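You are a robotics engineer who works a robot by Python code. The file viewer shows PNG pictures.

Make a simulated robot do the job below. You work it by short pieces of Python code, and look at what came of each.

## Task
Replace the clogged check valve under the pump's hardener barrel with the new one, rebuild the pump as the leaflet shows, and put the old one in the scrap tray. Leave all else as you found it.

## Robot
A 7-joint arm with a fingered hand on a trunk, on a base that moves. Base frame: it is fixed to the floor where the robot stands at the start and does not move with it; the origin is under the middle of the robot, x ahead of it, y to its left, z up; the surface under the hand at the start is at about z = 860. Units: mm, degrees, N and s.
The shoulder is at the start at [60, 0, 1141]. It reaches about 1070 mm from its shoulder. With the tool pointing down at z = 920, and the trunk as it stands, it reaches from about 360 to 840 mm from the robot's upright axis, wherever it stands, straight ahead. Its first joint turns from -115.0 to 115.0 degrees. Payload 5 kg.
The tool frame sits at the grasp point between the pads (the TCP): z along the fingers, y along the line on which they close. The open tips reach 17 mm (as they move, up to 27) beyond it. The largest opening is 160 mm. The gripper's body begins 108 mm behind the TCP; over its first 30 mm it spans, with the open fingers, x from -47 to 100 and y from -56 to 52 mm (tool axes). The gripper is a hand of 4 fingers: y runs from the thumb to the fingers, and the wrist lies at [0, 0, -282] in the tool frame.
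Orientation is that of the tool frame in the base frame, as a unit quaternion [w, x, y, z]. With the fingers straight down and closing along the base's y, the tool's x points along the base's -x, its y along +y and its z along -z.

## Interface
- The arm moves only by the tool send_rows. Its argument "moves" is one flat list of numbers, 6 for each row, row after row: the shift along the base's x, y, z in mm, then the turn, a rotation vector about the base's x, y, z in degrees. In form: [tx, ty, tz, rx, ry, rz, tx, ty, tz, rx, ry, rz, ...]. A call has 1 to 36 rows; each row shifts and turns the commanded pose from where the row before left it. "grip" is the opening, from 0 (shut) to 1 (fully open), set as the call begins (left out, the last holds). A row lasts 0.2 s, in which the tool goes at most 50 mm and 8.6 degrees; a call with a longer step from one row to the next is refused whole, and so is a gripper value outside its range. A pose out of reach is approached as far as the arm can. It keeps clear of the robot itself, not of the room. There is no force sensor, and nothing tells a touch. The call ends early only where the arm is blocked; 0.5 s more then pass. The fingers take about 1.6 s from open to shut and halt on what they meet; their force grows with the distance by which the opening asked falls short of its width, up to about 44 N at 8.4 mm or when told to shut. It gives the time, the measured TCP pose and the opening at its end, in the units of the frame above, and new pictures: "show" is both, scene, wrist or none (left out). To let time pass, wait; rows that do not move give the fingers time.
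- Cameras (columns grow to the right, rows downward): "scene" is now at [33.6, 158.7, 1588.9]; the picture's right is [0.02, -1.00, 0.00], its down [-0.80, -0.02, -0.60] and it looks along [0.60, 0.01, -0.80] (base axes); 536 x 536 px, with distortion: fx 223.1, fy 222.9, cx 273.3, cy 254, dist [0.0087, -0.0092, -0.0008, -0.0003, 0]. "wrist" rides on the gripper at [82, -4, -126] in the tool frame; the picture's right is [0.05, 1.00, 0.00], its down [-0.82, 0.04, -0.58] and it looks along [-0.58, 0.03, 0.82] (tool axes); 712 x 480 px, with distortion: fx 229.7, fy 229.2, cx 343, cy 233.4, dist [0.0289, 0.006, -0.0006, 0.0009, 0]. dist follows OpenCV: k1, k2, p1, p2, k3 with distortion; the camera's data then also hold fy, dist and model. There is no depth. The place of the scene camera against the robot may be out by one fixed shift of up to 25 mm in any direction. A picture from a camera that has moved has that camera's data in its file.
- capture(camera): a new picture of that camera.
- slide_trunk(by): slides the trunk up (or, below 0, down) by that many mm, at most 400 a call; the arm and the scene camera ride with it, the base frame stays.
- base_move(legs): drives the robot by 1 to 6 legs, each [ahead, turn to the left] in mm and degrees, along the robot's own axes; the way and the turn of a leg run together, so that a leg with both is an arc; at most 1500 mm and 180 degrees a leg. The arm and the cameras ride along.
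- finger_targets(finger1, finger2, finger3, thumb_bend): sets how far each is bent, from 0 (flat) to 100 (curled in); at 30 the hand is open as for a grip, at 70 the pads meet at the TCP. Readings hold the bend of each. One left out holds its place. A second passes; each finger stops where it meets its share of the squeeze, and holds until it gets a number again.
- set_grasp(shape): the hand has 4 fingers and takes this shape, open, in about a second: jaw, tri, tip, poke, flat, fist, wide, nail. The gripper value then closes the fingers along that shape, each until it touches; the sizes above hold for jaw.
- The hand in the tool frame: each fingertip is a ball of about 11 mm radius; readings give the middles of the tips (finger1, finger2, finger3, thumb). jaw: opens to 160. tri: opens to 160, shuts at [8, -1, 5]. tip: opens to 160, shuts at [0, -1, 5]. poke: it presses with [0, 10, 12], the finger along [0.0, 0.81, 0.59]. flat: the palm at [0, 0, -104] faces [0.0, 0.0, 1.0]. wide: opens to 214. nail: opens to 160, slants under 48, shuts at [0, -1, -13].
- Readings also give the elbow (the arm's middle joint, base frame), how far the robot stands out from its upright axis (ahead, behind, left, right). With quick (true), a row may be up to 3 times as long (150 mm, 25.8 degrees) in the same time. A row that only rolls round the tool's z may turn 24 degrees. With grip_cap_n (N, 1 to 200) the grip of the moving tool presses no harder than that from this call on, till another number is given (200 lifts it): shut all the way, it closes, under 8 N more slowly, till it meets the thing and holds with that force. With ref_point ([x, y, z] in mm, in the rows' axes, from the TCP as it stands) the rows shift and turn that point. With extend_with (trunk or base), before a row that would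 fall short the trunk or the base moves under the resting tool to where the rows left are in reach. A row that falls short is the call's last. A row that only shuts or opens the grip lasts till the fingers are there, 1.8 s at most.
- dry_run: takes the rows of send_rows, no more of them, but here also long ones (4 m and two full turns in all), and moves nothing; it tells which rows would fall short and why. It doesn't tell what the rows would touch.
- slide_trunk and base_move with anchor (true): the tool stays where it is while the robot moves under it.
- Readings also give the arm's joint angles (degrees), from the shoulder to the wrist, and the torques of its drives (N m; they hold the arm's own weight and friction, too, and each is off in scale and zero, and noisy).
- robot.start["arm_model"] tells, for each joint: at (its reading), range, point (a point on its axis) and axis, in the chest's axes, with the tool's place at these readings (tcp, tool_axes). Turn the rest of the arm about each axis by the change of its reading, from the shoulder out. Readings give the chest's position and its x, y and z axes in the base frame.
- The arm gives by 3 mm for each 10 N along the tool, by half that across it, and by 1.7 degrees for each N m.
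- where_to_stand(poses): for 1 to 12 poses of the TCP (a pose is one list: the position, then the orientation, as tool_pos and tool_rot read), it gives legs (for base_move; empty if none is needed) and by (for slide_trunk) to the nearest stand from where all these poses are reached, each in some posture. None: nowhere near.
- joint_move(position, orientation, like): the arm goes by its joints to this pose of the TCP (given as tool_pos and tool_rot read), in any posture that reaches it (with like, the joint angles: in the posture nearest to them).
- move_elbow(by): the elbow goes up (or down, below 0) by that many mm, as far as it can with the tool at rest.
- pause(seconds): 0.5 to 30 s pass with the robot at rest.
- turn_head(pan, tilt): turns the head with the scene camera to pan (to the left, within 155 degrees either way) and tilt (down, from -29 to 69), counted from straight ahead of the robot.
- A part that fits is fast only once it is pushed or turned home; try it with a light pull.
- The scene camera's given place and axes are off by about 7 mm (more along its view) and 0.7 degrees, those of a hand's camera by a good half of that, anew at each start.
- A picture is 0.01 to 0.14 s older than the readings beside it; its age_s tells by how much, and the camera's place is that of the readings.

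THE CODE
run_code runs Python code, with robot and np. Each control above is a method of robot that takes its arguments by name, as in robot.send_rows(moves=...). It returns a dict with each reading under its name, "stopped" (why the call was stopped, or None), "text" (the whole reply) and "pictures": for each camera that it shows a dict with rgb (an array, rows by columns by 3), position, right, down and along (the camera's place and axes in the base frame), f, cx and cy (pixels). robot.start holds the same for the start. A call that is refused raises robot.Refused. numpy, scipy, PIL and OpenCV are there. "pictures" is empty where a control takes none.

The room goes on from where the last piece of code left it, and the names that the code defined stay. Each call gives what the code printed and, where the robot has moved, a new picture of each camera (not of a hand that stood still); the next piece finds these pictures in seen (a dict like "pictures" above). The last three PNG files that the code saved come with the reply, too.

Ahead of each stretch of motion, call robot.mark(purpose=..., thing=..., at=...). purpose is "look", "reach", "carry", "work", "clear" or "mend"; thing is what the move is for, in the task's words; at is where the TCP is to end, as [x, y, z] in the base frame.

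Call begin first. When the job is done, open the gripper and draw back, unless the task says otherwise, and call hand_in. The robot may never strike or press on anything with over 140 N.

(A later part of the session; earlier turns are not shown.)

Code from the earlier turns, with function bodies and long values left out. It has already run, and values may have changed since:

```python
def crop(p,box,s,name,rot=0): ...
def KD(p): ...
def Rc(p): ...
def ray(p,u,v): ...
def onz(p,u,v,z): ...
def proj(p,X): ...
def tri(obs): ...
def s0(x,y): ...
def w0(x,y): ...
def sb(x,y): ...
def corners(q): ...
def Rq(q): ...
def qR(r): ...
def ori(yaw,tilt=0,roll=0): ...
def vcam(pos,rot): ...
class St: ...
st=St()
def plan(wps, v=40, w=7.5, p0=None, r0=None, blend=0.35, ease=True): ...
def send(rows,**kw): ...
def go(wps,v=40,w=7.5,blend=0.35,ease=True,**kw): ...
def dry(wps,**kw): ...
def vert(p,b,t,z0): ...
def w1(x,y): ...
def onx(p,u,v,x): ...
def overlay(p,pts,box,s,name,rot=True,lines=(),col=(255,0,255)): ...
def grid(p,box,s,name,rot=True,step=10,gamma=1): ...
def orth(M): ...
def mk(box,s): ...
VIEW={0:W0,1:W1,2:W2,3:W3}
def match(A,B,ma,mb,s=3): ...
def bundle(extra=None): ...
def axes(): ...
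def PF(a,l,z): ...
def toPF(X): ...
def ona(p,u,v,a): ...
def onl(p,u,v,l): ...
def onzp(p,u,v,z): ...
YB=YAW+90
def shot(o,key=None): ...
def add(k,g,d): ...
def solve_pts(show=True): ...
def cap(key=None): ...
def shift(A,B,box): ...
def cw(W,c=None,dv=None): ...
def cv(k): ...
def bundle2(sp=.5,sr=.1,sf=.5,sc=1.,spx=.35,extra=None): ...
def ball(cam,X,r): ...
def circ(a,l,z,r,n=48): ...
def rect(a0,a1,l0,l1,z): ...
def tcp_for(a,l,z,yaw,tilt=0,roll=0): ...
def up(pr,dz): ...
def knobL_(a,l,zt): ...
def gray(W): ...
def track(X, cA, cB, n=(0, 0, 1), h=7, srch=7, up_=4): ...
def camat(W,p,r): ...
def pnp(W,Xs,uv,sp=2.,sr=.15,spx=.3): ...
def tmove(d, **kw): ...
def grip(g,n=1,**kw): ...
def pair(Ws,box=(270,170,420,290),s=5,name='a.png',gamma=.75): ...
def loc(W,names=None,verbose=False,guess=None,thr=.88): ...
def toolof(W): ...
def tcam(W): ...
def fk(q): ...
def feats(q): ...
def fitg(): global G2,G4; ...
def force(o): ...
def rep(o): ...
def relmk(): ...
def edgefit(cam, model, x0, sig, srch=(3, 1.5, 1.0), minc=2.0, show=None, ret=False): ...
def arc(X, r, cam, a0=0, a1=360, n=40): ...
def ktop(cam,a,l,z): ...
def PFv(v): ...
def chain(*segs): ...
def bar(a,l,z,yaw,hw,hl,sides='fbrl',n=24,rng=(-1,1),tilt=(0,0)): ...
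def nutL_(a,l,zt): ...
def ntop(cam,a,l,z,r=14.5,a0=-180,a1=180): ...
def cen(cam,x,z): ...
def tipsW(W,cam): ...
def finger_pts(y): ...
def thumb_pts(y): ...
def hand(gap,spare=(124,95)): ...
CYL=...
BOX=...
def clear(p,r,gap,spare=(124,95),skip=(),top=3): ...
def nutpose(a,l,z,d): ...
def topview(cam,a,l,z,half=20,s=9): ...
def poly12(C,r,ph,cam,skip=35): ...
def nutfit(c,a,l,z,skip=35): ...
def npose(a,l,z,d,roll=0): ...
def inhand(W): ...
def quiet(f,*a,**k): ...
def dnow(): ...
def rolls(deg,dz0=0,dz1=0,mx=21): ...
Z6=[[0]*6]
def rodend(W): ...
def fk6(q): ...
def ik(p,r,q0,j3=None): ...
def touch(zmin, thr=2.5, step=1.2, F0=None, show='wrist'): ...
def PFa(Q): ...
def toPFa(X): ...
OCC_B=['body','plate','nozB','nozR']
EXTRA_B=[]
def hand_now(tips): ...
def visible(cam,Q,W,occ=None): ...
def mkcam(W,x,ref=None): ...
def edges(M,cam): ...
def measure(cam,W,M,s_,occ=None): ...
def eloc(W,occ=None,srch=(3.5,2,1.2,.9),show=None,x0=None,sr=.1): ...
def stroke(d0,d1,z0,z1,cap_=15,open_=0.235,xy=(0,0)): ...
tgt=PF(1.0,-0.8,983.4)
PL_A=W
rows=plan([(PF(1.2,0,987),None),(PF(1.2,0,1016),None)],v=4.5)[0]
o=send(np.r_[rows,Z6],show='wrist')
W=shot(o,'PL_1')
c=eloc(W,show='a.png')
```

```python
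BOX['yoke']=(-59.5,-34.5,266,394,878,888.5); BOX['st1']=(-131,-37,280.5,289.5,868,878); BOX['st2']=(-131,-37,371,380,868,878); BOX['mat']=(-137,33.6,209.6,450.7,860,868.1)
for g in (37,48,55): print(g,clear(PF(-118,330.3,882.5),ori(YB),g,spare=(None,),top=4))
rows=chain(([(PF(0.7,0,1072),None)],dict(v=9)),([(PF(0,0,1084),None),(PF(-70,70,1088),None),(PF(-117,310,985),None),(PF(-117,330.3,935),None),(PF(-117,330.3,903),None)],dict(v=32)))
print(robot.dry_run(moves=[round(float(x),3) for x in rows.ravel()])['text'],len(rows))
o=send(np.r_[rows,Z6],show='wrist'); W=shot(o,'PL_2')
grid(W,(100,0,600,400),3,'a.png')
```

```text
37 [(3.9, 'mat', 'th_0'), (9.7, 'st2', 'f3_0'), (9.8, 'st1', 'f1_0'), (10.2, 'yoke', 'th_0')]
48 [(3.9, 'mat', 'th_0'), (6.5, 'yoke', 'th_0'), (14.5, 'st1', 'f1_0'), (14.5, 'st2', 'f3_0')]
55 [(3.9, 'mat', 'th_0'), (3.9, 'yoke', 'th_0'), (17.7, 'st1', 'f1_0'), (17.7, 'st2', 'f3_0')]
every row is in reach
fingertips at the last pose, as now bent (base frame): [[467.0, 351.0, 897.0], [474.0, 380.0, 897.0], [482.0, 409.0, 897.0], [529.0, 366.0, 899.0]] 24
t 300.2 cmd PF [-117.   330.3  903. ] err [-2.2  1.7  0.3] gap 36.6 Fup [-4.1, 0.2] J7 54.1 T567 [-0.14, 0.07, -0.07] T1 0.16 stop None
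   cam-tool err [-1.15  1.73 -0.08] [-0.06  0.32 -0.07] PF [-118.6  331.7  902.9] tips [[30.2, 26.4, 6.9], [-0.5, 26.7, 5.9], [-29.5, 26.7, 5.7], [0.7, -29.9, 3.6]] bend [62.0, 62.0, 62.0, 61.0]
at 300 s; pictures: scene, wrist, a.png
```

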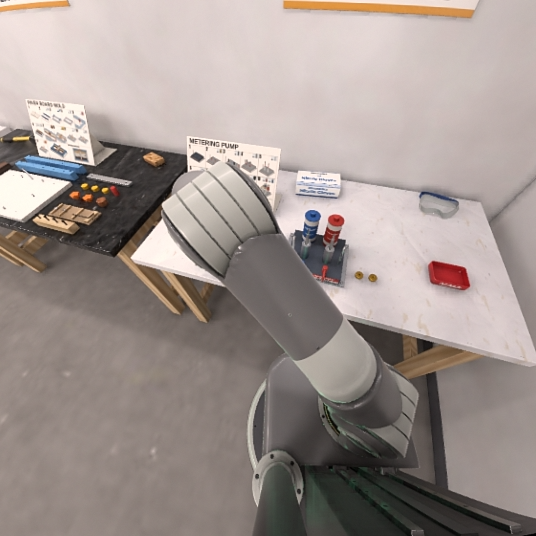

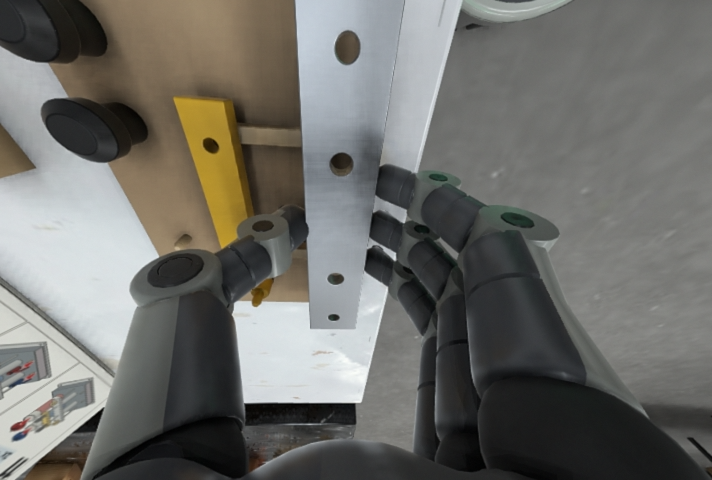

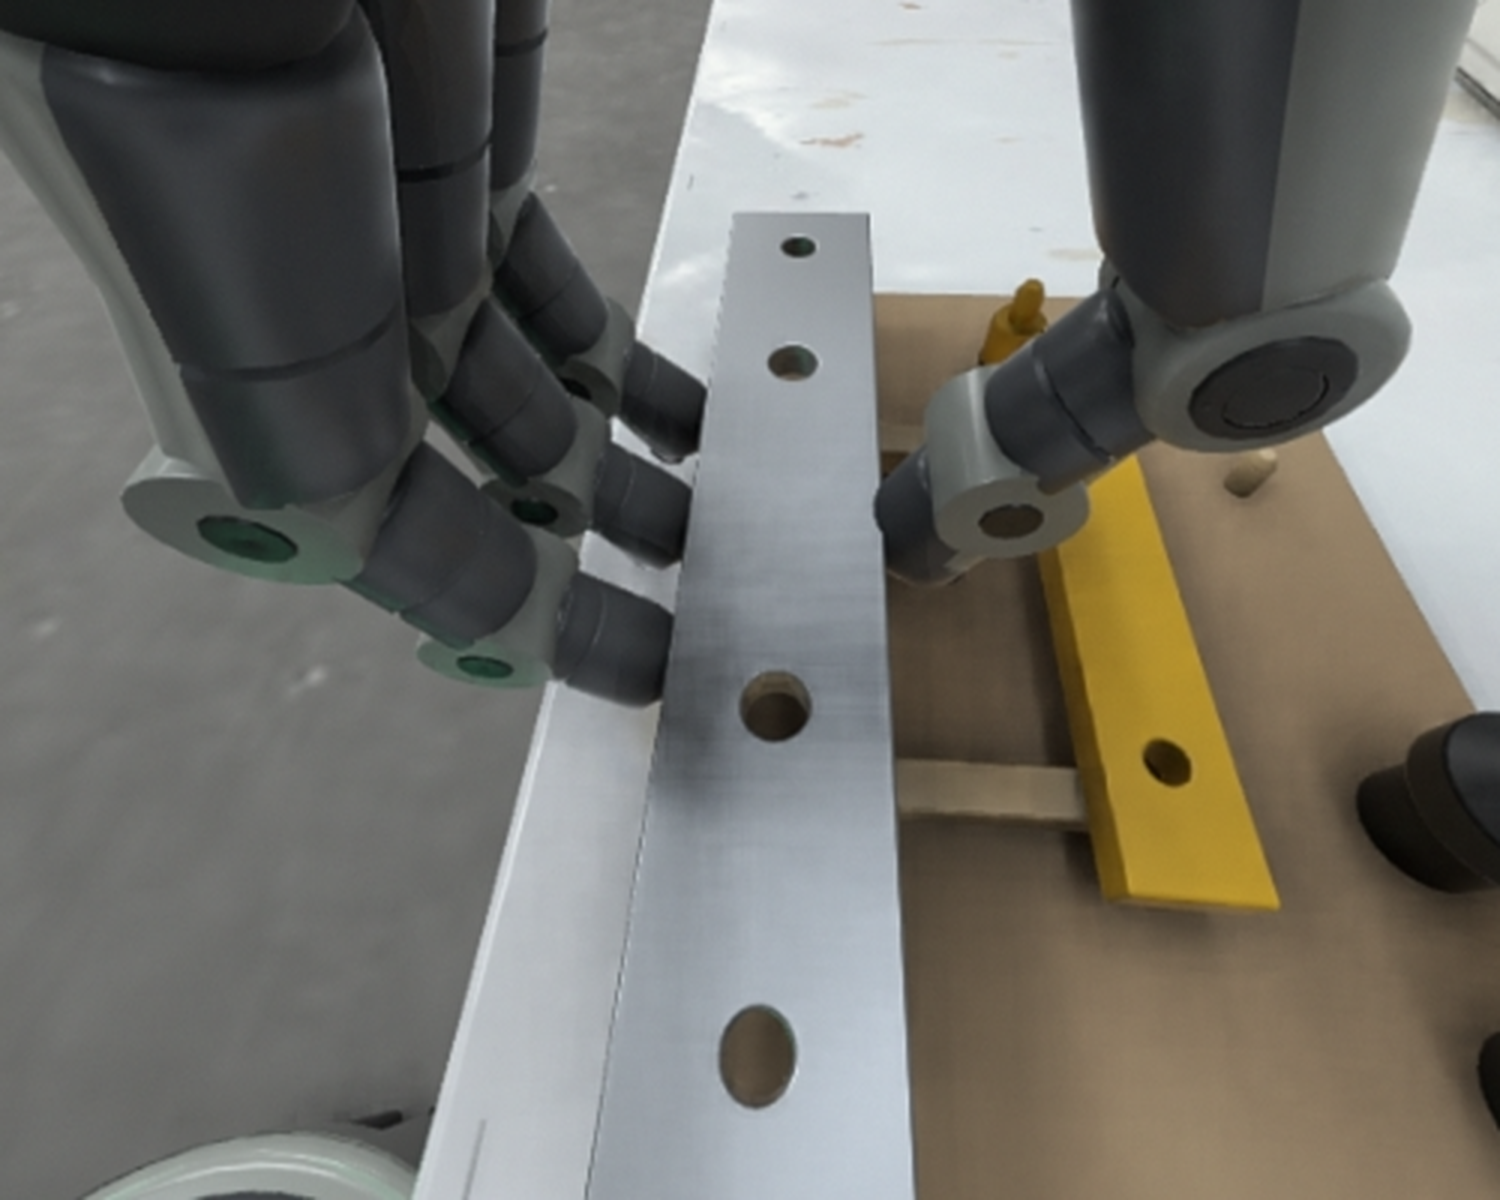

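```python
if 'plate' in OCC_B: OCC_B.remove('plate')
W=VIEW['PL_2']; 
sv=list(EXTRA_B); EXTRA_B.append((-140,-98,224,437,898,909))
c=eloc(W); EXTRA_B[:]=sv
p=toPF(c['tp'])
overlay(c,[],(0,0,600,400),2.5,'a.png',lines=[rect(-131,-37,280.5,289.5,878),rect(-131,-37,371,380,878),rect(-137.2,33.6,209.6,450.7,868.1),rect(-59,-35,266.5,393.5,888),circ(-54.8,411,890,9),circ(3.5,421.2,881,3),circ(10,285,902,9)])
S=robot.capture(camera='scene')['pictures']['scene']; VIEW['S_plateoff']=S
crop(S,(270,195,490,305),7,'b.png')
```

```text
eloc n=8 mad 0.05 tool PF [-117.62  330.74  902.83] vis-cmd [-0.62  0.44 -0.17] [-0.07  0.33 -0.07]
at 300 s; pictures: a.png, b.png
```

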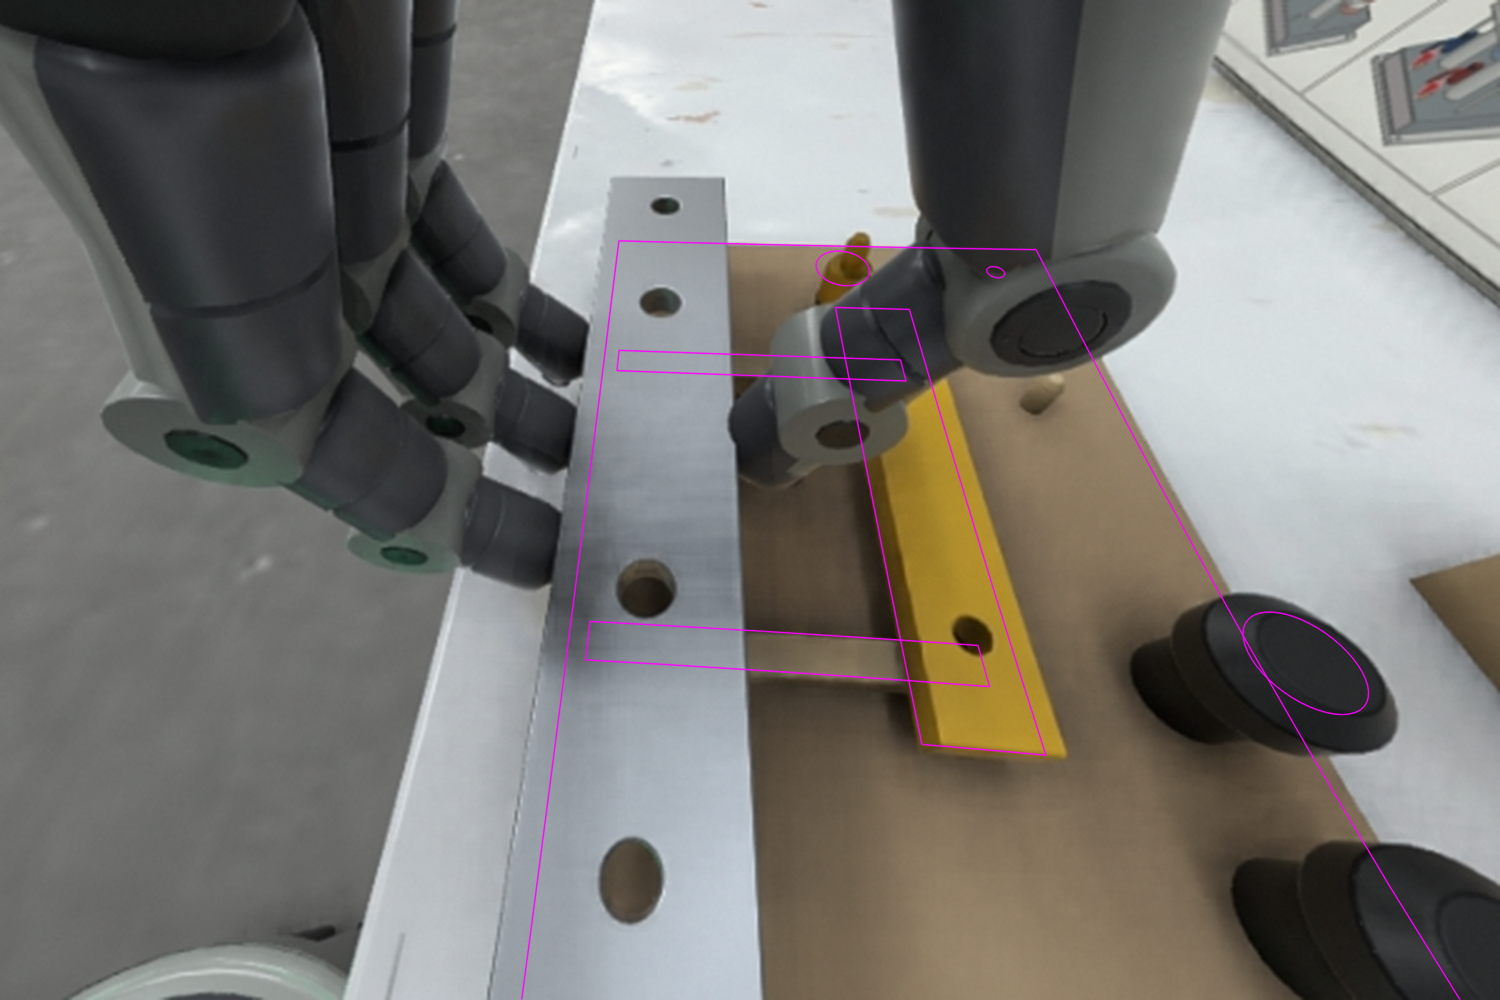

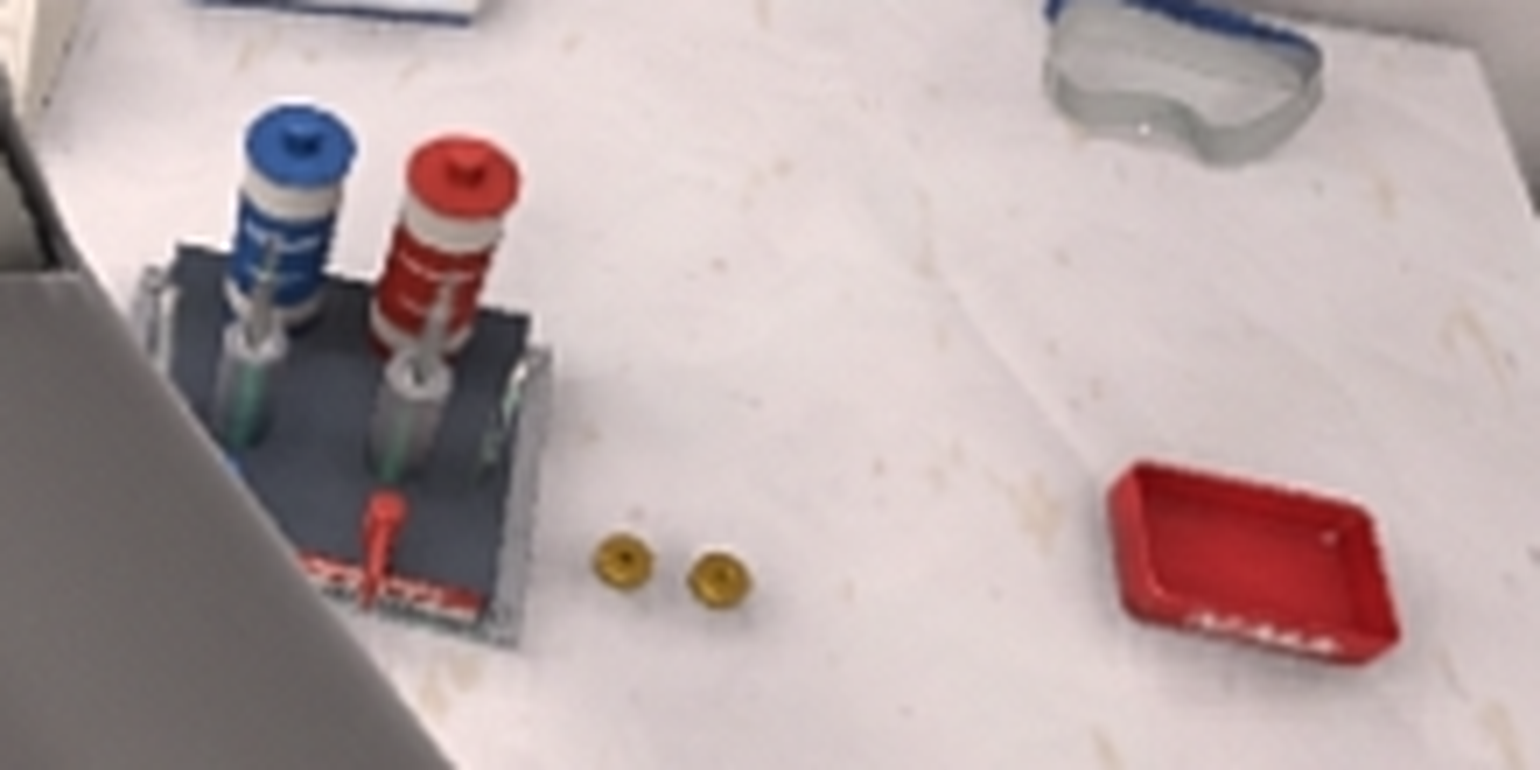

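```python
o=send(np.r_[plan([(PF(-117,330.3,886.5),None)],v=7)[0],Z6]); 
o=touch(882,thr=3.0,step=1.1); W=shot(o,'PL_B'); PL_B=W
pair([PL_A,PL_B],box=(230,20,480,340),s=3)
```

```text
t 301.3 cmd PF [-117.   330.3  886.5] err [-1.4  1.7 -0.4] gap 36.6 Fup [-4.9, -0.3] J7 52.8 T567 [-0.02, 0.04, -0.06] T1 0.59 stop None
   z 885.4 dF [ 1.3 -0.9]
   z 884.3 dF [ 0.4 -0.2]
   z 883.2 dF [ 4.6 -0.8]
   cam-tool err [-0.82  1.13  2.31] [0.05 0.22 0.07] PF [-118.1  331.2  885.5] tips [[30.2, 26.4, 6.9], [-0.5, 26.7, 5.9], [-29.5, 26.7, 5.7], [0.7, -29.9, 3.6]] bend [62.0, 62.0, 62.0, 61.0]
at 303 s; pictures: scene, wrist, a.png
```

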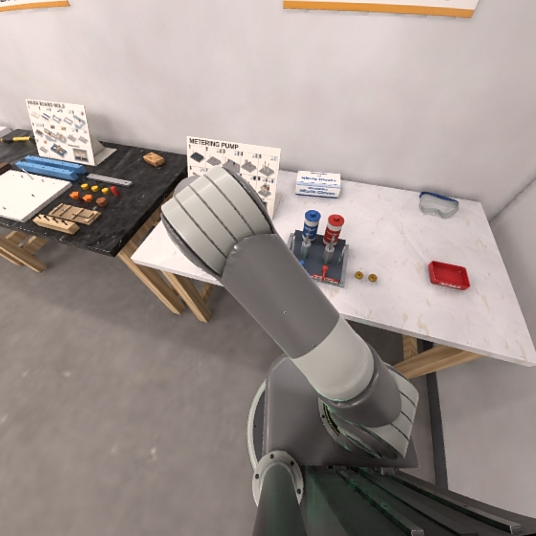

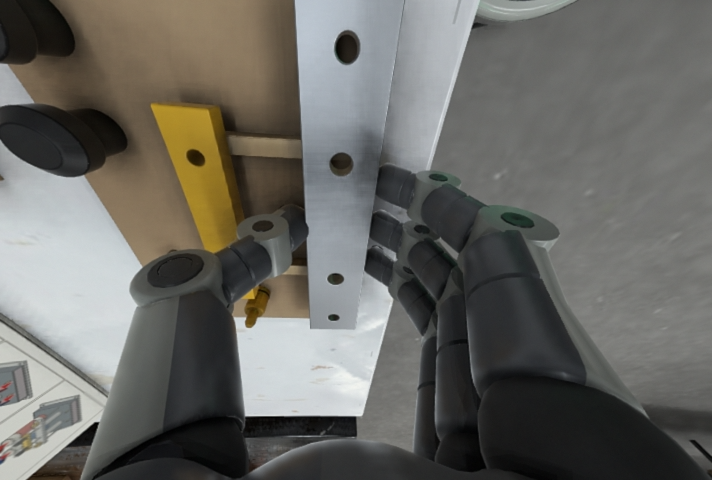

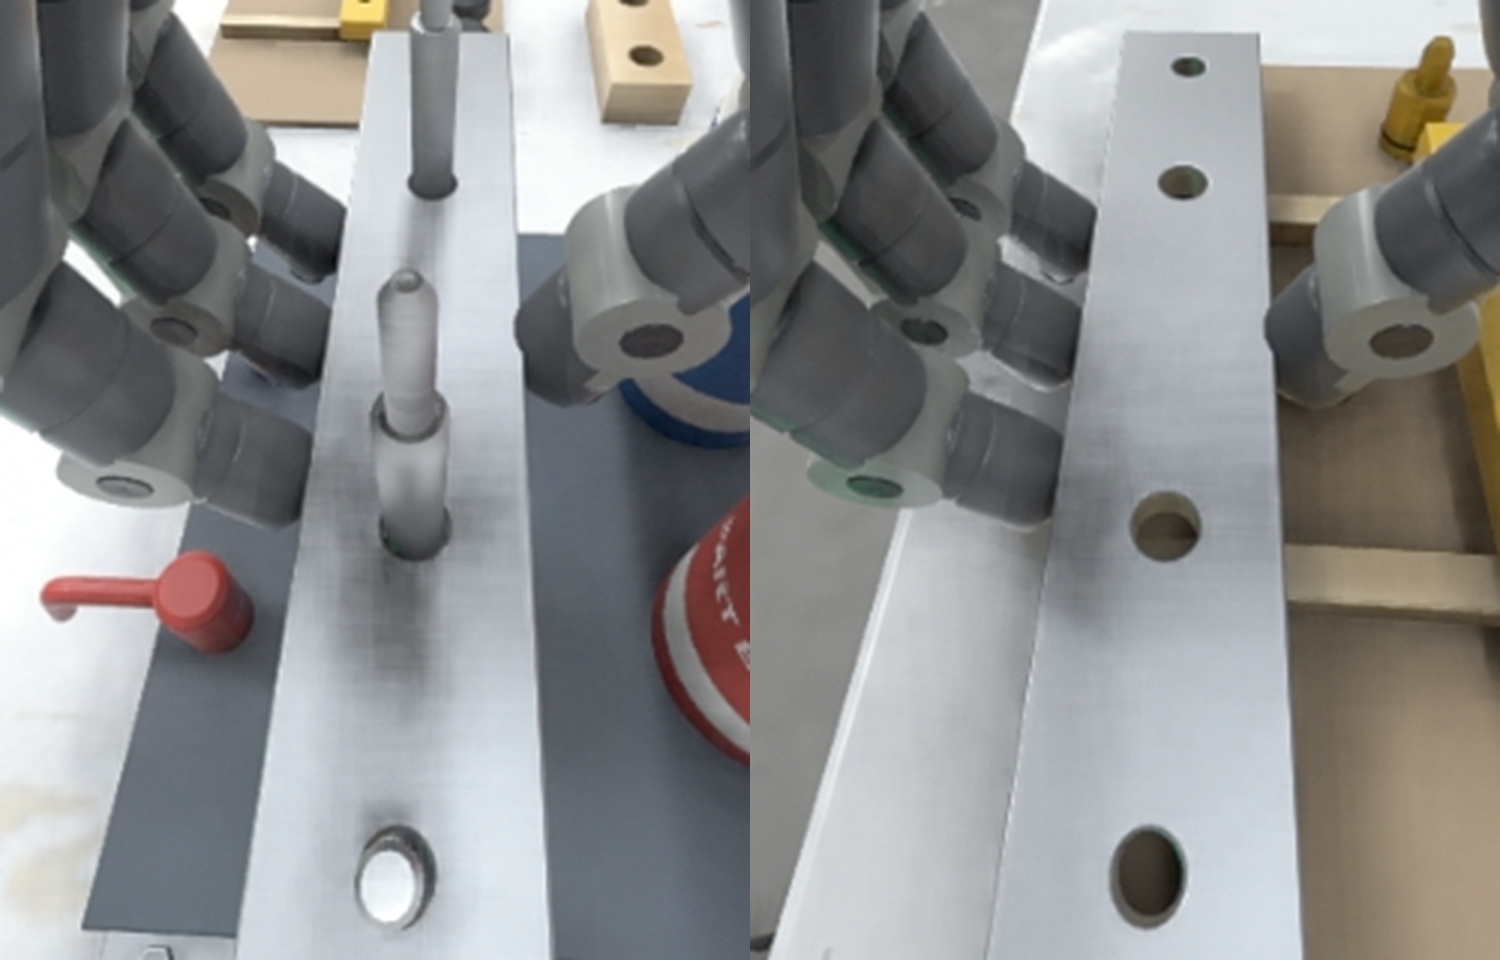

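```python
PLm=(st.p.copy(),st.r)
BOX['plate']=(-138,-97,225,436,878,889.5)
for k in ('nutL','nutR'): CYL.pop(k,None)
CYL['kL']=(10,285,14,868,903); CYL['kR']=(10,243,14,868,903); CYL['newV']=(-54.8,411,9,868,902); CYL['pegA']=(3.5,421.2,3,868,882); CYL['pegB']=(3.6,371.3,3,868,882)
BOX['block']=(83.5,123.5,220.4,320.2,863,889)
print('piston')
for d in (0,-20,-35,20,35):
    print(d,[clear(PF(-0.3,-42.5,1019),ori(YB+d),g,skip=('rodR',),top=2) for g in (10,32)])
print('barrel')
for z in (968,962):
  for d in (-60,-50,-40,-30,-20,0,20,30,40,50,60):
    print(z,d,[clear(PF(-0.3,-42.5,z),ori(YB+d),g,skip=('rodR','barR'),top=2) for g in (30,44)])
S=VIEW['S_plateoff']
```

```text
piston
0 [[(15.7, 'lidR', 'th_1'), (17.5, 'lkR', 'th_1')], [(10.3, 'lidR', 'th_1'), (14.7, 'lkR', 'th_1')]]
-20 [[(18.8, 'lidR', 'th_1'), (23.7, 'lkR', 'th_1')], [(14.1, 'lidR', 'th_1'), (18.9, 'resR', 'th_1')]]
-35 [[(24.8, 'lidR', 'th_1'), (25.1, 'tieR', 'th_0')], [(21.3, 'lidR', 'th_1'), (23.9, 'tieR', 'th_0')]]
20 [[(18.7, 'lidR', 'th_1'), (23.4, 'lkR', 'th_1')], [(13.9, 'lidR', 'th_1'), (18.7, 'resR', 'th_1')]]
35 [[(24.5, 'lidR', 'th_1'), (25.4, 'tieR', 'f2_0')], [(21.0, 'lidR', 'th_1'), (24.2, 'tieR', 'f2_0')]]
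barrel
968 -60 [[(-6.9, 'rodB', 'f3_2'), (-3.4, 'barB', 'f3_0')], [(-6.9, 'rodB', 'f3_2'), (-3.4, 'barB', 'f3_0')]]
968 -50 [[(5.1, 'rodB', 'f3_2'), (10.3, 'barB', 'f3_0')], [(5.1, 'rodB', 'f3_2'), (10.3, 'barB', 'f3_0')]]
968 -40 [[(12.9, 'lidR', 'th_1'), (15.6, 'rodB', 'f3_2')], [(12.6, 'lidR', 'th_1'), (15.6, 'resR', 'th_1')]]
968 -30 [[(2.6, 'lidR', 'th_1'), (5.6, 'resR', 'th_1')], [(1.7, 'lidR', 'th_1'), (4.7, 'resR', 'th_1')]]
968 -20 [[(-6.8, 'lidR', 'th_1'), (-3.8, 'resR', 'th_1')], [(-8.4, 'lidR', 'th_1'), (-5.4, 'resR', 'th_1')]]
968 0 [[(-16.8, 'lidR', 'th_1'), (-13.8, 'resR', 'th_1')], [(-18.7, 'lidR', 'th_1'), (-16.7, 'resR', 'th_1')]]
968 20 [[(-7.3, 'lidR', 'th_1'), (-4.3, 'resR', 'th_1')], [(-9.0, 'lidR', 'th_1'), (-6.0, 'resR', 'th_1')]]
968 30 [[(2.0, 'lidR', 'th_1'), (5.0, 'resR', 'th_1')], [(1.0, 'lidR', 'th_1'), (4.0, 'resR', 'th_1')]]
968 40 [[(12.3, 'lidR', 'th_1'), (15.3, 'resR', 'th_1')], [(11.9, 'lidR', 'th_1'), (14.1, 'lidB', 'th_1')]]
968 50 [[(13.7, 'tieR', 'f2_0'), (17.6, 'lidB', 'th_1')], [(14.4, 'tieR', 'f2_0'), (14.8, 'lidB', 'th_1')]]
968 60 [[(6.7, 'tieR', 'f2_0'), (21.7, 'lidB', 'th_1')], [(7.4, 'tieR', 'f2_0'), (19.3, 'lidB', 'th_1')]]
962 -60 [[(-6.9, 'rodB', 'f3_2'), (-5.0, 'barB', 'f3_0')], [(-6.9, 'rodB', 'f3_2'), (-5.0, 'barB', 'f3_0')]]
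962 -50 [[(5.1, 'rodB', 'f3_2'), (8.8, 'barB', 'f3_0')], [(5.1, 'rodB', 'f3_2'), (8.8, 'barB', 'f3_0')]]
962 -40 [[(13.4, 'lidR', 'th_2'), (15.6, 'rodB', 'f3_2')], [(12.9, 'lidR', 'th_1'), (15.6, 'resR', 'th_1')]]
962 -30 [[(3.5, 'lidR', 'th_1'), (5.6, 'resR', 'th_1')], [(2.2, 'lidR', 'th_1'), (4.7, 'resR', 'th_1')]]
962 -20 [[(-5.1, 'lidR', 'th_1'), (-3.8, 'resR', 'th_1')], [(-7.4, 'lidR', 'th_1'), (-5.4, 'resR', 'th_1')]]
962 0 [[(-13.8, 'resR', 'th_1'), (-13.1, 'lidR', 'th_2')], [(-16.7, 'resR', 'th_1'), (-15.5, 'lidR', 'th_2')]]
962 20 [[(-5.6, 'lidR', 'th_1'), (-4.3, 'resR', 'th_1')], [(-7.9, 'lidR', 'th_1'), (-6.0, 'resR', 'th_1')]]
962 30 [[(2.9, 'lidR', 'th_1'), (5.0, 'resR', 'th_1')], [(1.5, 'lidR', 'th_1'), (4.0, 'resR', 'th_1')]]
962 40 [[(12.8, 'lidR', 'th_2'), (15.3, 'resR', 'th_1')], [(12.2, 'lidR', 'th_1'), (14.4, 'lidB', 'th_1')]]
962 50 [[(13.7, 'tieR', 'f2_0'), (18.1, 'lidB', 'th_1')], [(14.4, 'tieR', 'f2_0'), (15.1, 'lidB', 'th_1')]]
962 60 [[(6.7, 'tieR', 'f2_0'), (22.2, 'lidB', 'th_1')], [(7.4, 'tieR', 'f2_0'), (19.6, 'lidB', 'th_1')]]
at 303 s; pictures: none, as the robot has not moved
```

```python
print([k for k in VIEW.keys()])
S0=robot.start['pictures']['scene'] if 'pictures' in robot.start else None
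S=VIEW['S_plateoff']
print(S['position'],S0['position'])
for n,(u,v,z) in dict(bl=(189,208,864),br=(272.5,220,864),nutR=(359,275,878),nutL=(372.6,278,878),lidR=(336,220,1032.7),lidB=(312.7,215.7,1032.7)).items(): print(n,onzp(S,u,v,z).round(1))
for z in (880,890,900):
    print(z,[onzp(S,270+(x+.5)/7-.5,195+(y+.5)/7-.5,z).round(0).tolist() for x,y in [(1130,460),(1372,507),(1402,645),(1108,490)]])
for z in (1050,1100,1150): print(z,onzp(S,187.5,136,z).round(0),onzp(S,281,148.5,z).round(0))
```

```text
[0, 1, 2, 3, 4, 5, 6, 7, 8, 10, 11, 12, 'k', 'PL_0', 'PL_A', 'PL_1', 'PL_2', 'S_plateoff', 'PL_B']
[  33.9  158.8 1589.6] [  33.6  158.7 1588.9]
bl [155.5 613.3 864. ]
br [187.3 208.  864. ]
nutR [ -14.7 -183.6  878. ]
nutL [ -14.2 -232.3  878. ]
lidR [  84.3  -53.3 1032.7]
lidB [  83.4   28.9 1032.7]
880 [[128.0, -448.0, 880.0], [130.0, -570.0, 880.0], [42.0, -567.0, 880.0], [103.0, -434.0, 880.0]]
890 [[119.0, -441.0, 890.0], [121.0, -562.0, 890.0], [34.0, -559.0, 890.0], [94.0, -427.0, 890.0]]
900 [[110.0, -435.0, 900.0], [112.0, -554.0, 900.0], [26.0, -551.0, 900.0], [86.0, -421.0, 900.0]]
1050 [ 452.  719. 1050.] [ 464.  246. 1050.]
1100 [ 362.  653. 1100.] [ 373.  223. 1100.]
1150 [ 272.  587. 1150.] [ 283.  201. 1150.]
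at 303 s; pictures: none, as the robot has not moved
```

```python
robot.mark(purpose='clear',thing='top plate',at=[float(x) for x in PF(-117,330.3,925)])
o=send(np.r_[Z6,Z6,plan([(PF(-117,330.3,915),None)],v=12)[0]],grip=0.31,show='wrist'); PL_C=shot(o,'PL_C')
DB=-40
robot.mark(purpose='reach',thing='hardener piston',at=[float(x) for x in PF(1,-42.5,1019)])
o=go([(PF(-115,320,965),None),(PF(-70,130,1092),ori(YB+DB*.7)),(PF(1,-42.5,1092),ori(YB+DB))],v=42)
o=robot.set_grasp(shape='tip'); rep(o)
W=cap('PI_0'); grid(W,(100,0,600,400),3,'a.png'); grid(PL_C,(100,0,600,400),3,'b.png')
```

```text
t 305.1 cmd PF [-117.   330.3  915. ] err [-1.   0.3 -0.3] gap 49.2 Fup [0.0, -0.8] J7 54.6 T567 [-0.06, -0.1, 0.06] T1 0.57 stop None
   cam-tool err [-1.25  0.68  0.83] [ 0.    0.25 -0.03] PF [-118.4  330.6  915.8] tips [[30.1, 35.3, 6.1], [0.5, 35.1, 5.6], [-29.3, 34.4, 6.8], [0.6, -38.1, 4.4]] bend [58.0, 58.0, 58.0, 58.0]
t 308.2 cmd PF [   1.   -42.5 1092. ] err [-1.9  1.3 -0.5] gap 49.1 Fup [-4.7, 1.2] J7 63.4 T567 [-0.11, 0.03, 0.07] T1 0.13 stop None
t 309.1 cmd PF [   1.   -42.5 1092. ] err [-1.5  0.1  0.3] gap 160.0 Fup [-1.2, 0.1] J7 63.6 T567 [0.0, -0.02, -0.01] T1 0.44 stop None
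   cap err [-0.94  1.04  0.29] [0.07 0.15 0.11] PF [  -0.2  -41.7 1092.3] age 0.14 tips None
at 309 s; pictures: scene, wrist, a.png, b.png
```

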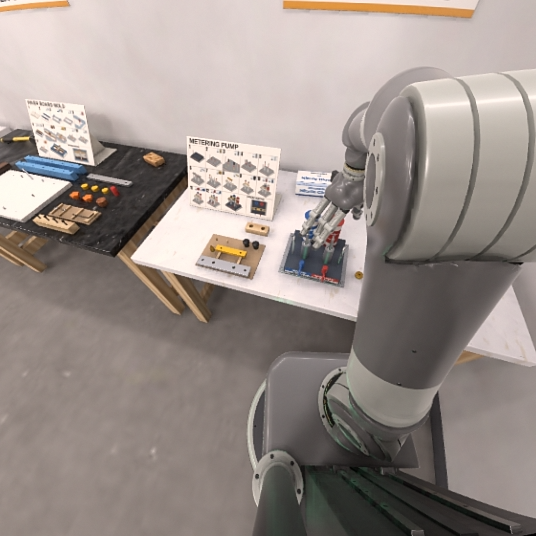

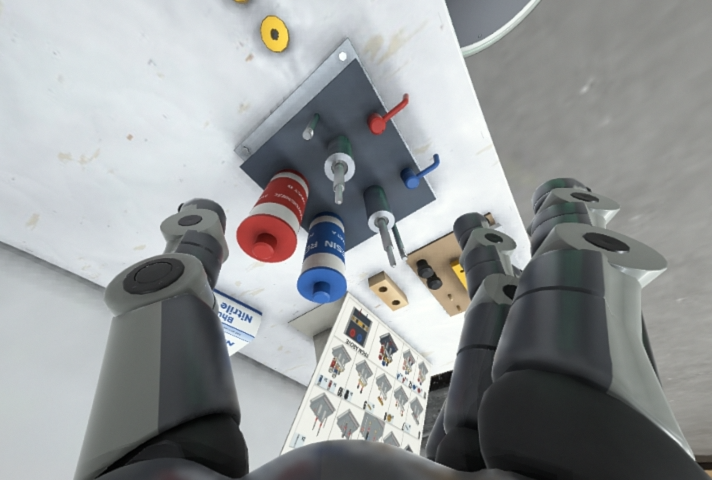

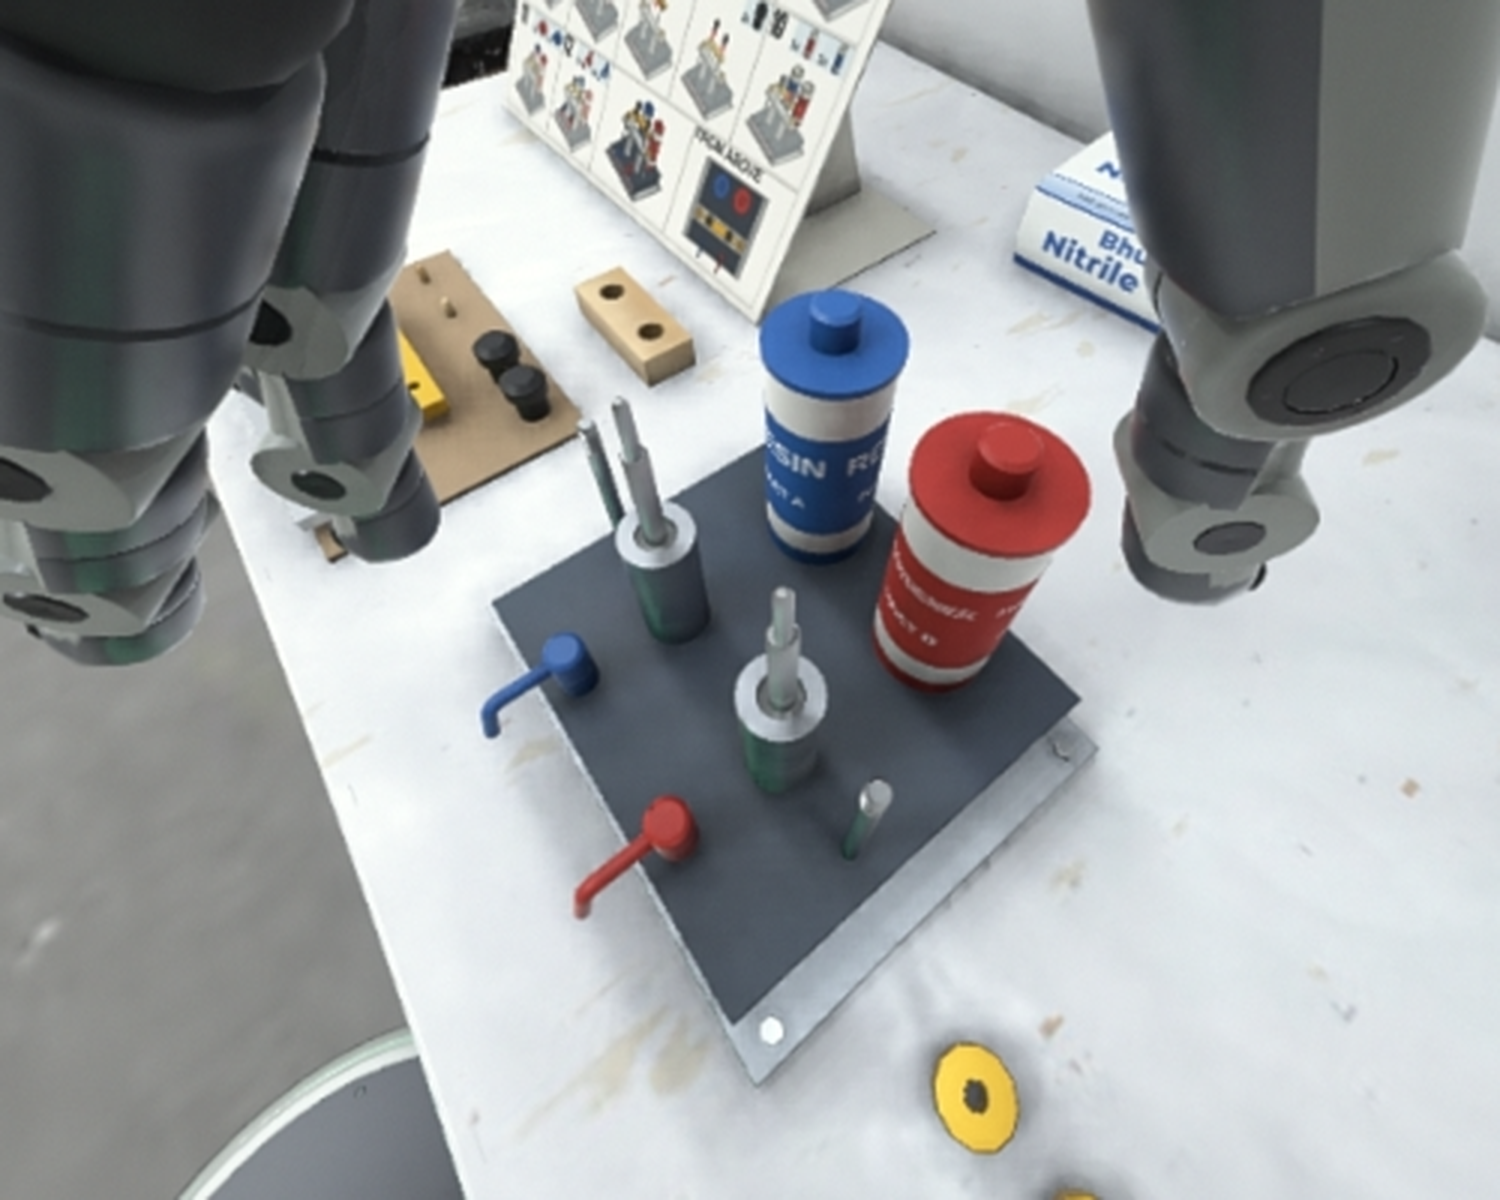

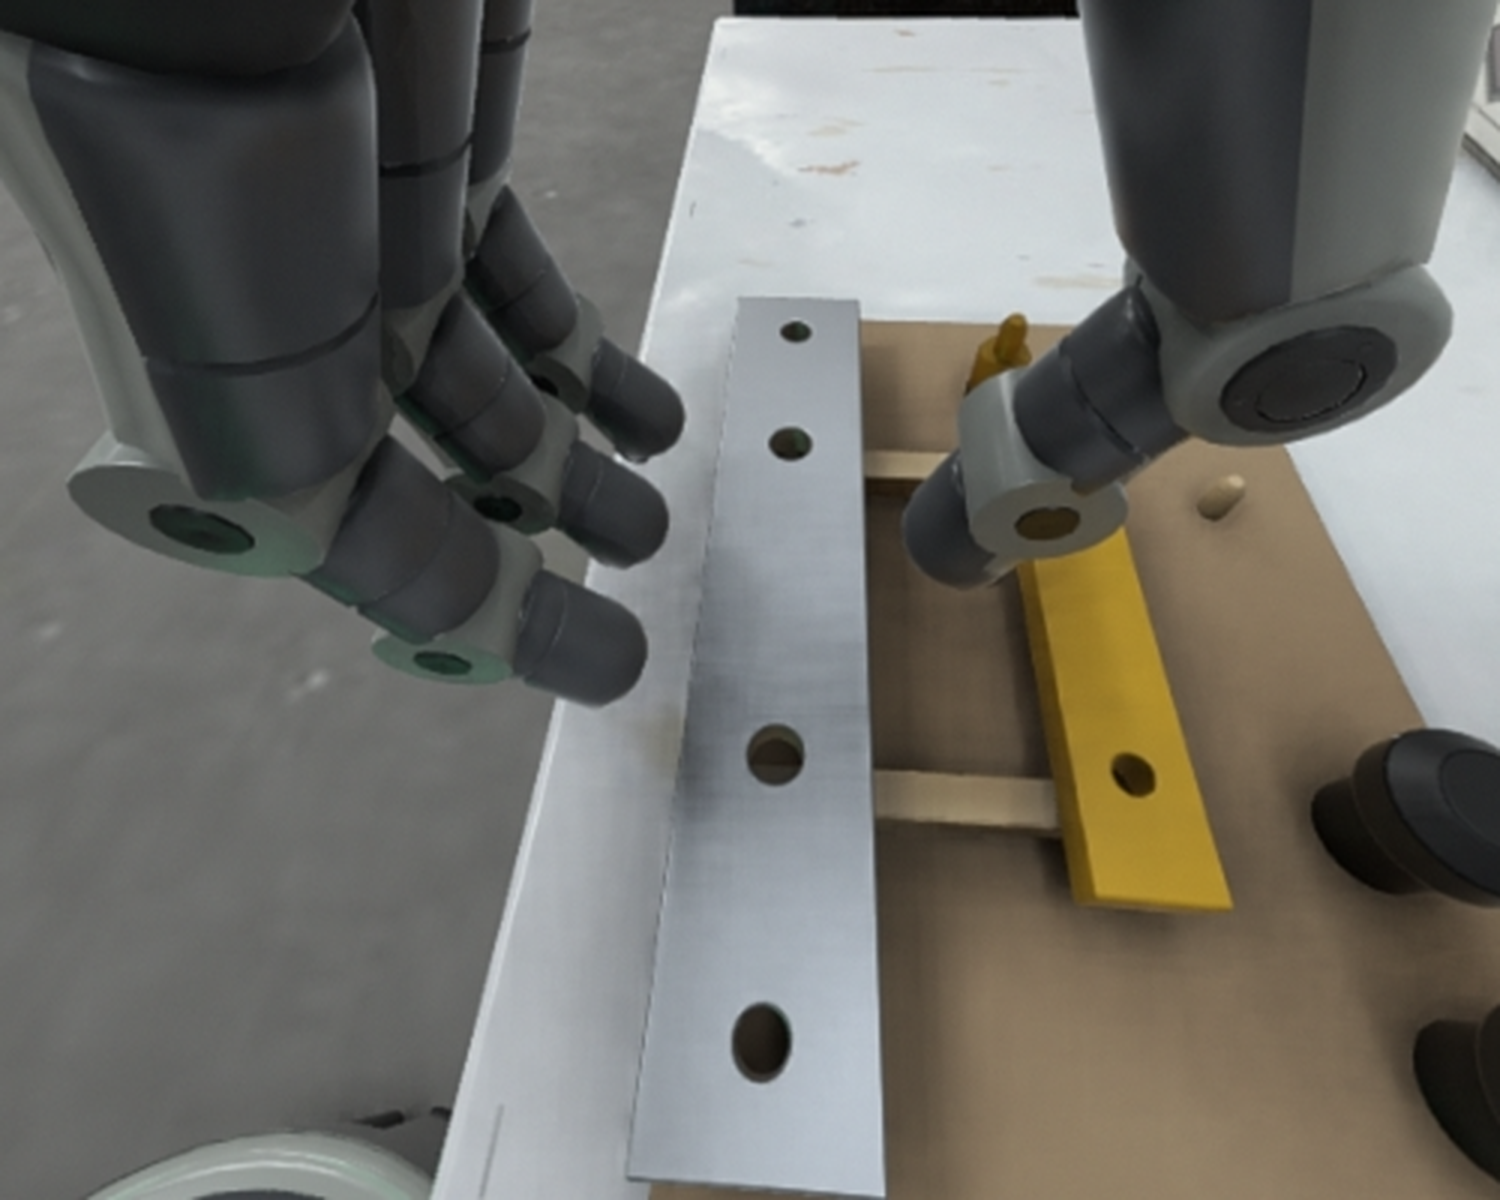

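```python
W=VIEW['PI_0']; c=eloc(W); cPI0=c
xb=edgefit(c,lambda x:[arc(PF(x[0],x[1],978.5),x[2],c,-150,150,48)],[-0.3,-42.5,16],[2,2,1],srch=(2.5,1.2,.8))
xi=edgefit(c,lambda x:[arc(PF(x[0],x[1],978.5),x[2],c,-120,120,48)],[xb[0],xb[1],8.5],[2,2,1],srch=(1.5,1.0,.8))
xb2=edgefit(c,lambda x:[arc(PF(x[0],x[1],978.5),x[2],c,-150,150,48)],[-0.3,42,16],[2,2,1],srch=(2.5,1.2,.8))
def vsil(c,a,l,z0,z1,r,n=14,a1=None,l1=None):
    X0=PF(a,l,z0);X1=PF(a if a1 is None else a1,l if l1 is None else l1,z1); d=c['position']-(X0+X1)/2; d[2]=0; D=np.linalg.norm(d); d/=D; s=np.array([-d[1],d[0],0]); k=r/D
    return [np.linspace(X0,X1,n)+r*(k*d+sg*np.sqrt(1-k*k)*s) for sg in (1,-1)]
overlay(c,[],(300,120,380,215),12,'a.png',lines=[circ(xb[0],xb[1],978.5,xb[2]),circ(xb[0],xb[1],902,xb[2]),circ(xb[0],xb[1],1031,4.7),circ(xb[0],xb[1],1055,2)])
grid(W,(300,120,380,215),12,'b.png')
```

```text
eloc n=243 mad 0.06 tool PF [  -0.85  -43.03 1091.94] vis-cmd [-1.85 -0.53 -0.06] [0.04 0.11 0.18]
   edgefit [  0.2  -42.04  16.03] n 48 / 48 mad 0.09
   edgefit [  0.25 -42.17   8.9 ] n 46 / 48 mad 0.09
   edgefit [-0.11 41.34 16.06] n 48 / 48 mad 0.10
at 309 s; pictures: a.png, b.png
```

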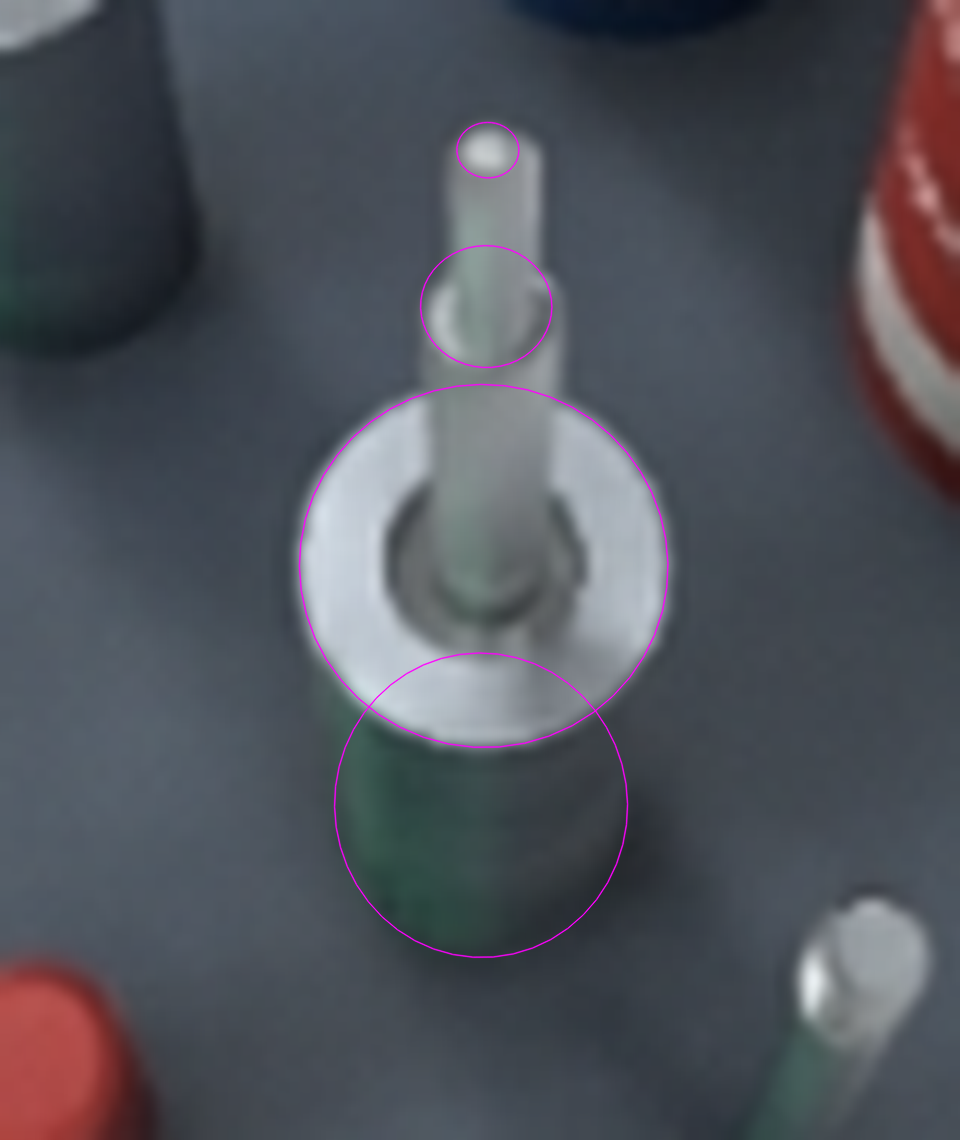

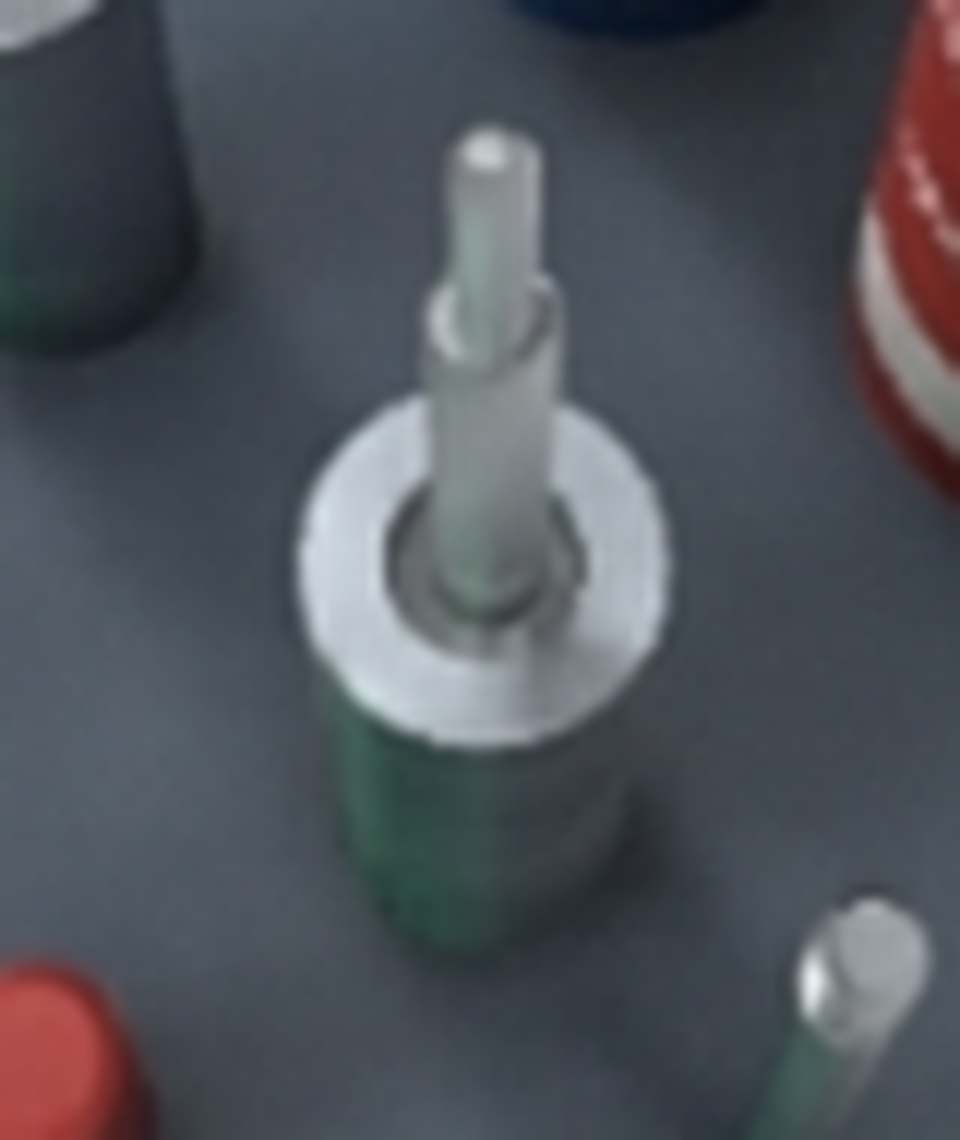

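```python
BR=np.array([0.2,-42.05])
print(clear(PF(0.5,-42.4,1018),ori(YB+DB),32,skip=('rodR',)),clear(PF(0.5,-42.4,1060),ori(YB+DB),120,skip=('rodR',)))
rows=plan([(PF(2.3,-41.9,1018),None)],v=11)[0]
o=send(np.r_[rows,Z6],grip=0.17,show='wrist'); W=shot(o,'PI_1'); c=eloc(W)
xb=edgefit(c,lambda x:[arc(PF(x[0],x[1],978.5),x[2],c,-110,110,48)],[0.2,-42.05,16],[2,2,1],srch=(2.5,1.2,.8))
xr=edgefit(c,lambda x:[arc(PF(x[0],x[1],1031),x[2],c,-100,100,24)],[0.4,-42.3,5],[1,1,.5],srch=(1.5,1.0,.8))
overlay(c,[],(280,150,410,300),8,'a.png',lines=[circ(xb[0],xb[1],978.5,xb[2]),circ(xr[0],xr[1],1031,xr[2]),circ(xr[0],xr[1],1055,2)]+tipsW(W,c))
```

```text
[(21.9, 'tieR', 'th_0'), (23.2, 'lidR', 'th_1'), (24.8, 'rodB', 'f3_1')] [(30.2, 'lidR', 'th_0'), (35.1, 'resR', 'th_0'), (38.0, 'rodB', 'f3_0')]
t 311.4 cmd PF [   2.3  -41.9 1018. ] err [-2.9 -0.1  0.3] gap 35.7 Fup [-3.1, 2.0] J7 54.1 T567 [-0.1, 0.04, 0.01] T1 0.07 stop None
   cam-tool err [-1.59  0.47 -0.7 ] [ 0.11 -0.    0.18] PF [   0.6  -41.9 1017.3] tips [[29.5, 124.8, -16.0], [0.3, 24.6, 6.3], [-29.6, 124.2, -14.7], [0.6, -34.7, 3.6]] bend [1.0, 63.0, 1.0, 59.0]
   eloc n=177 mad 0.06 tool PF [   0.37  -41.95 1017.27] vis-cmd [-1.93 -0.05 -0.73] [0.02 0.14 0.2 ]
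   edgefit [  0.16 -42.1   15.96] n 48 / 48 mad 0.10
   edgefit [  0.   -42.95   4.41] n 21 / 24 mad 0.09
at 311 s; pictures: scene, wrist, a.png
```

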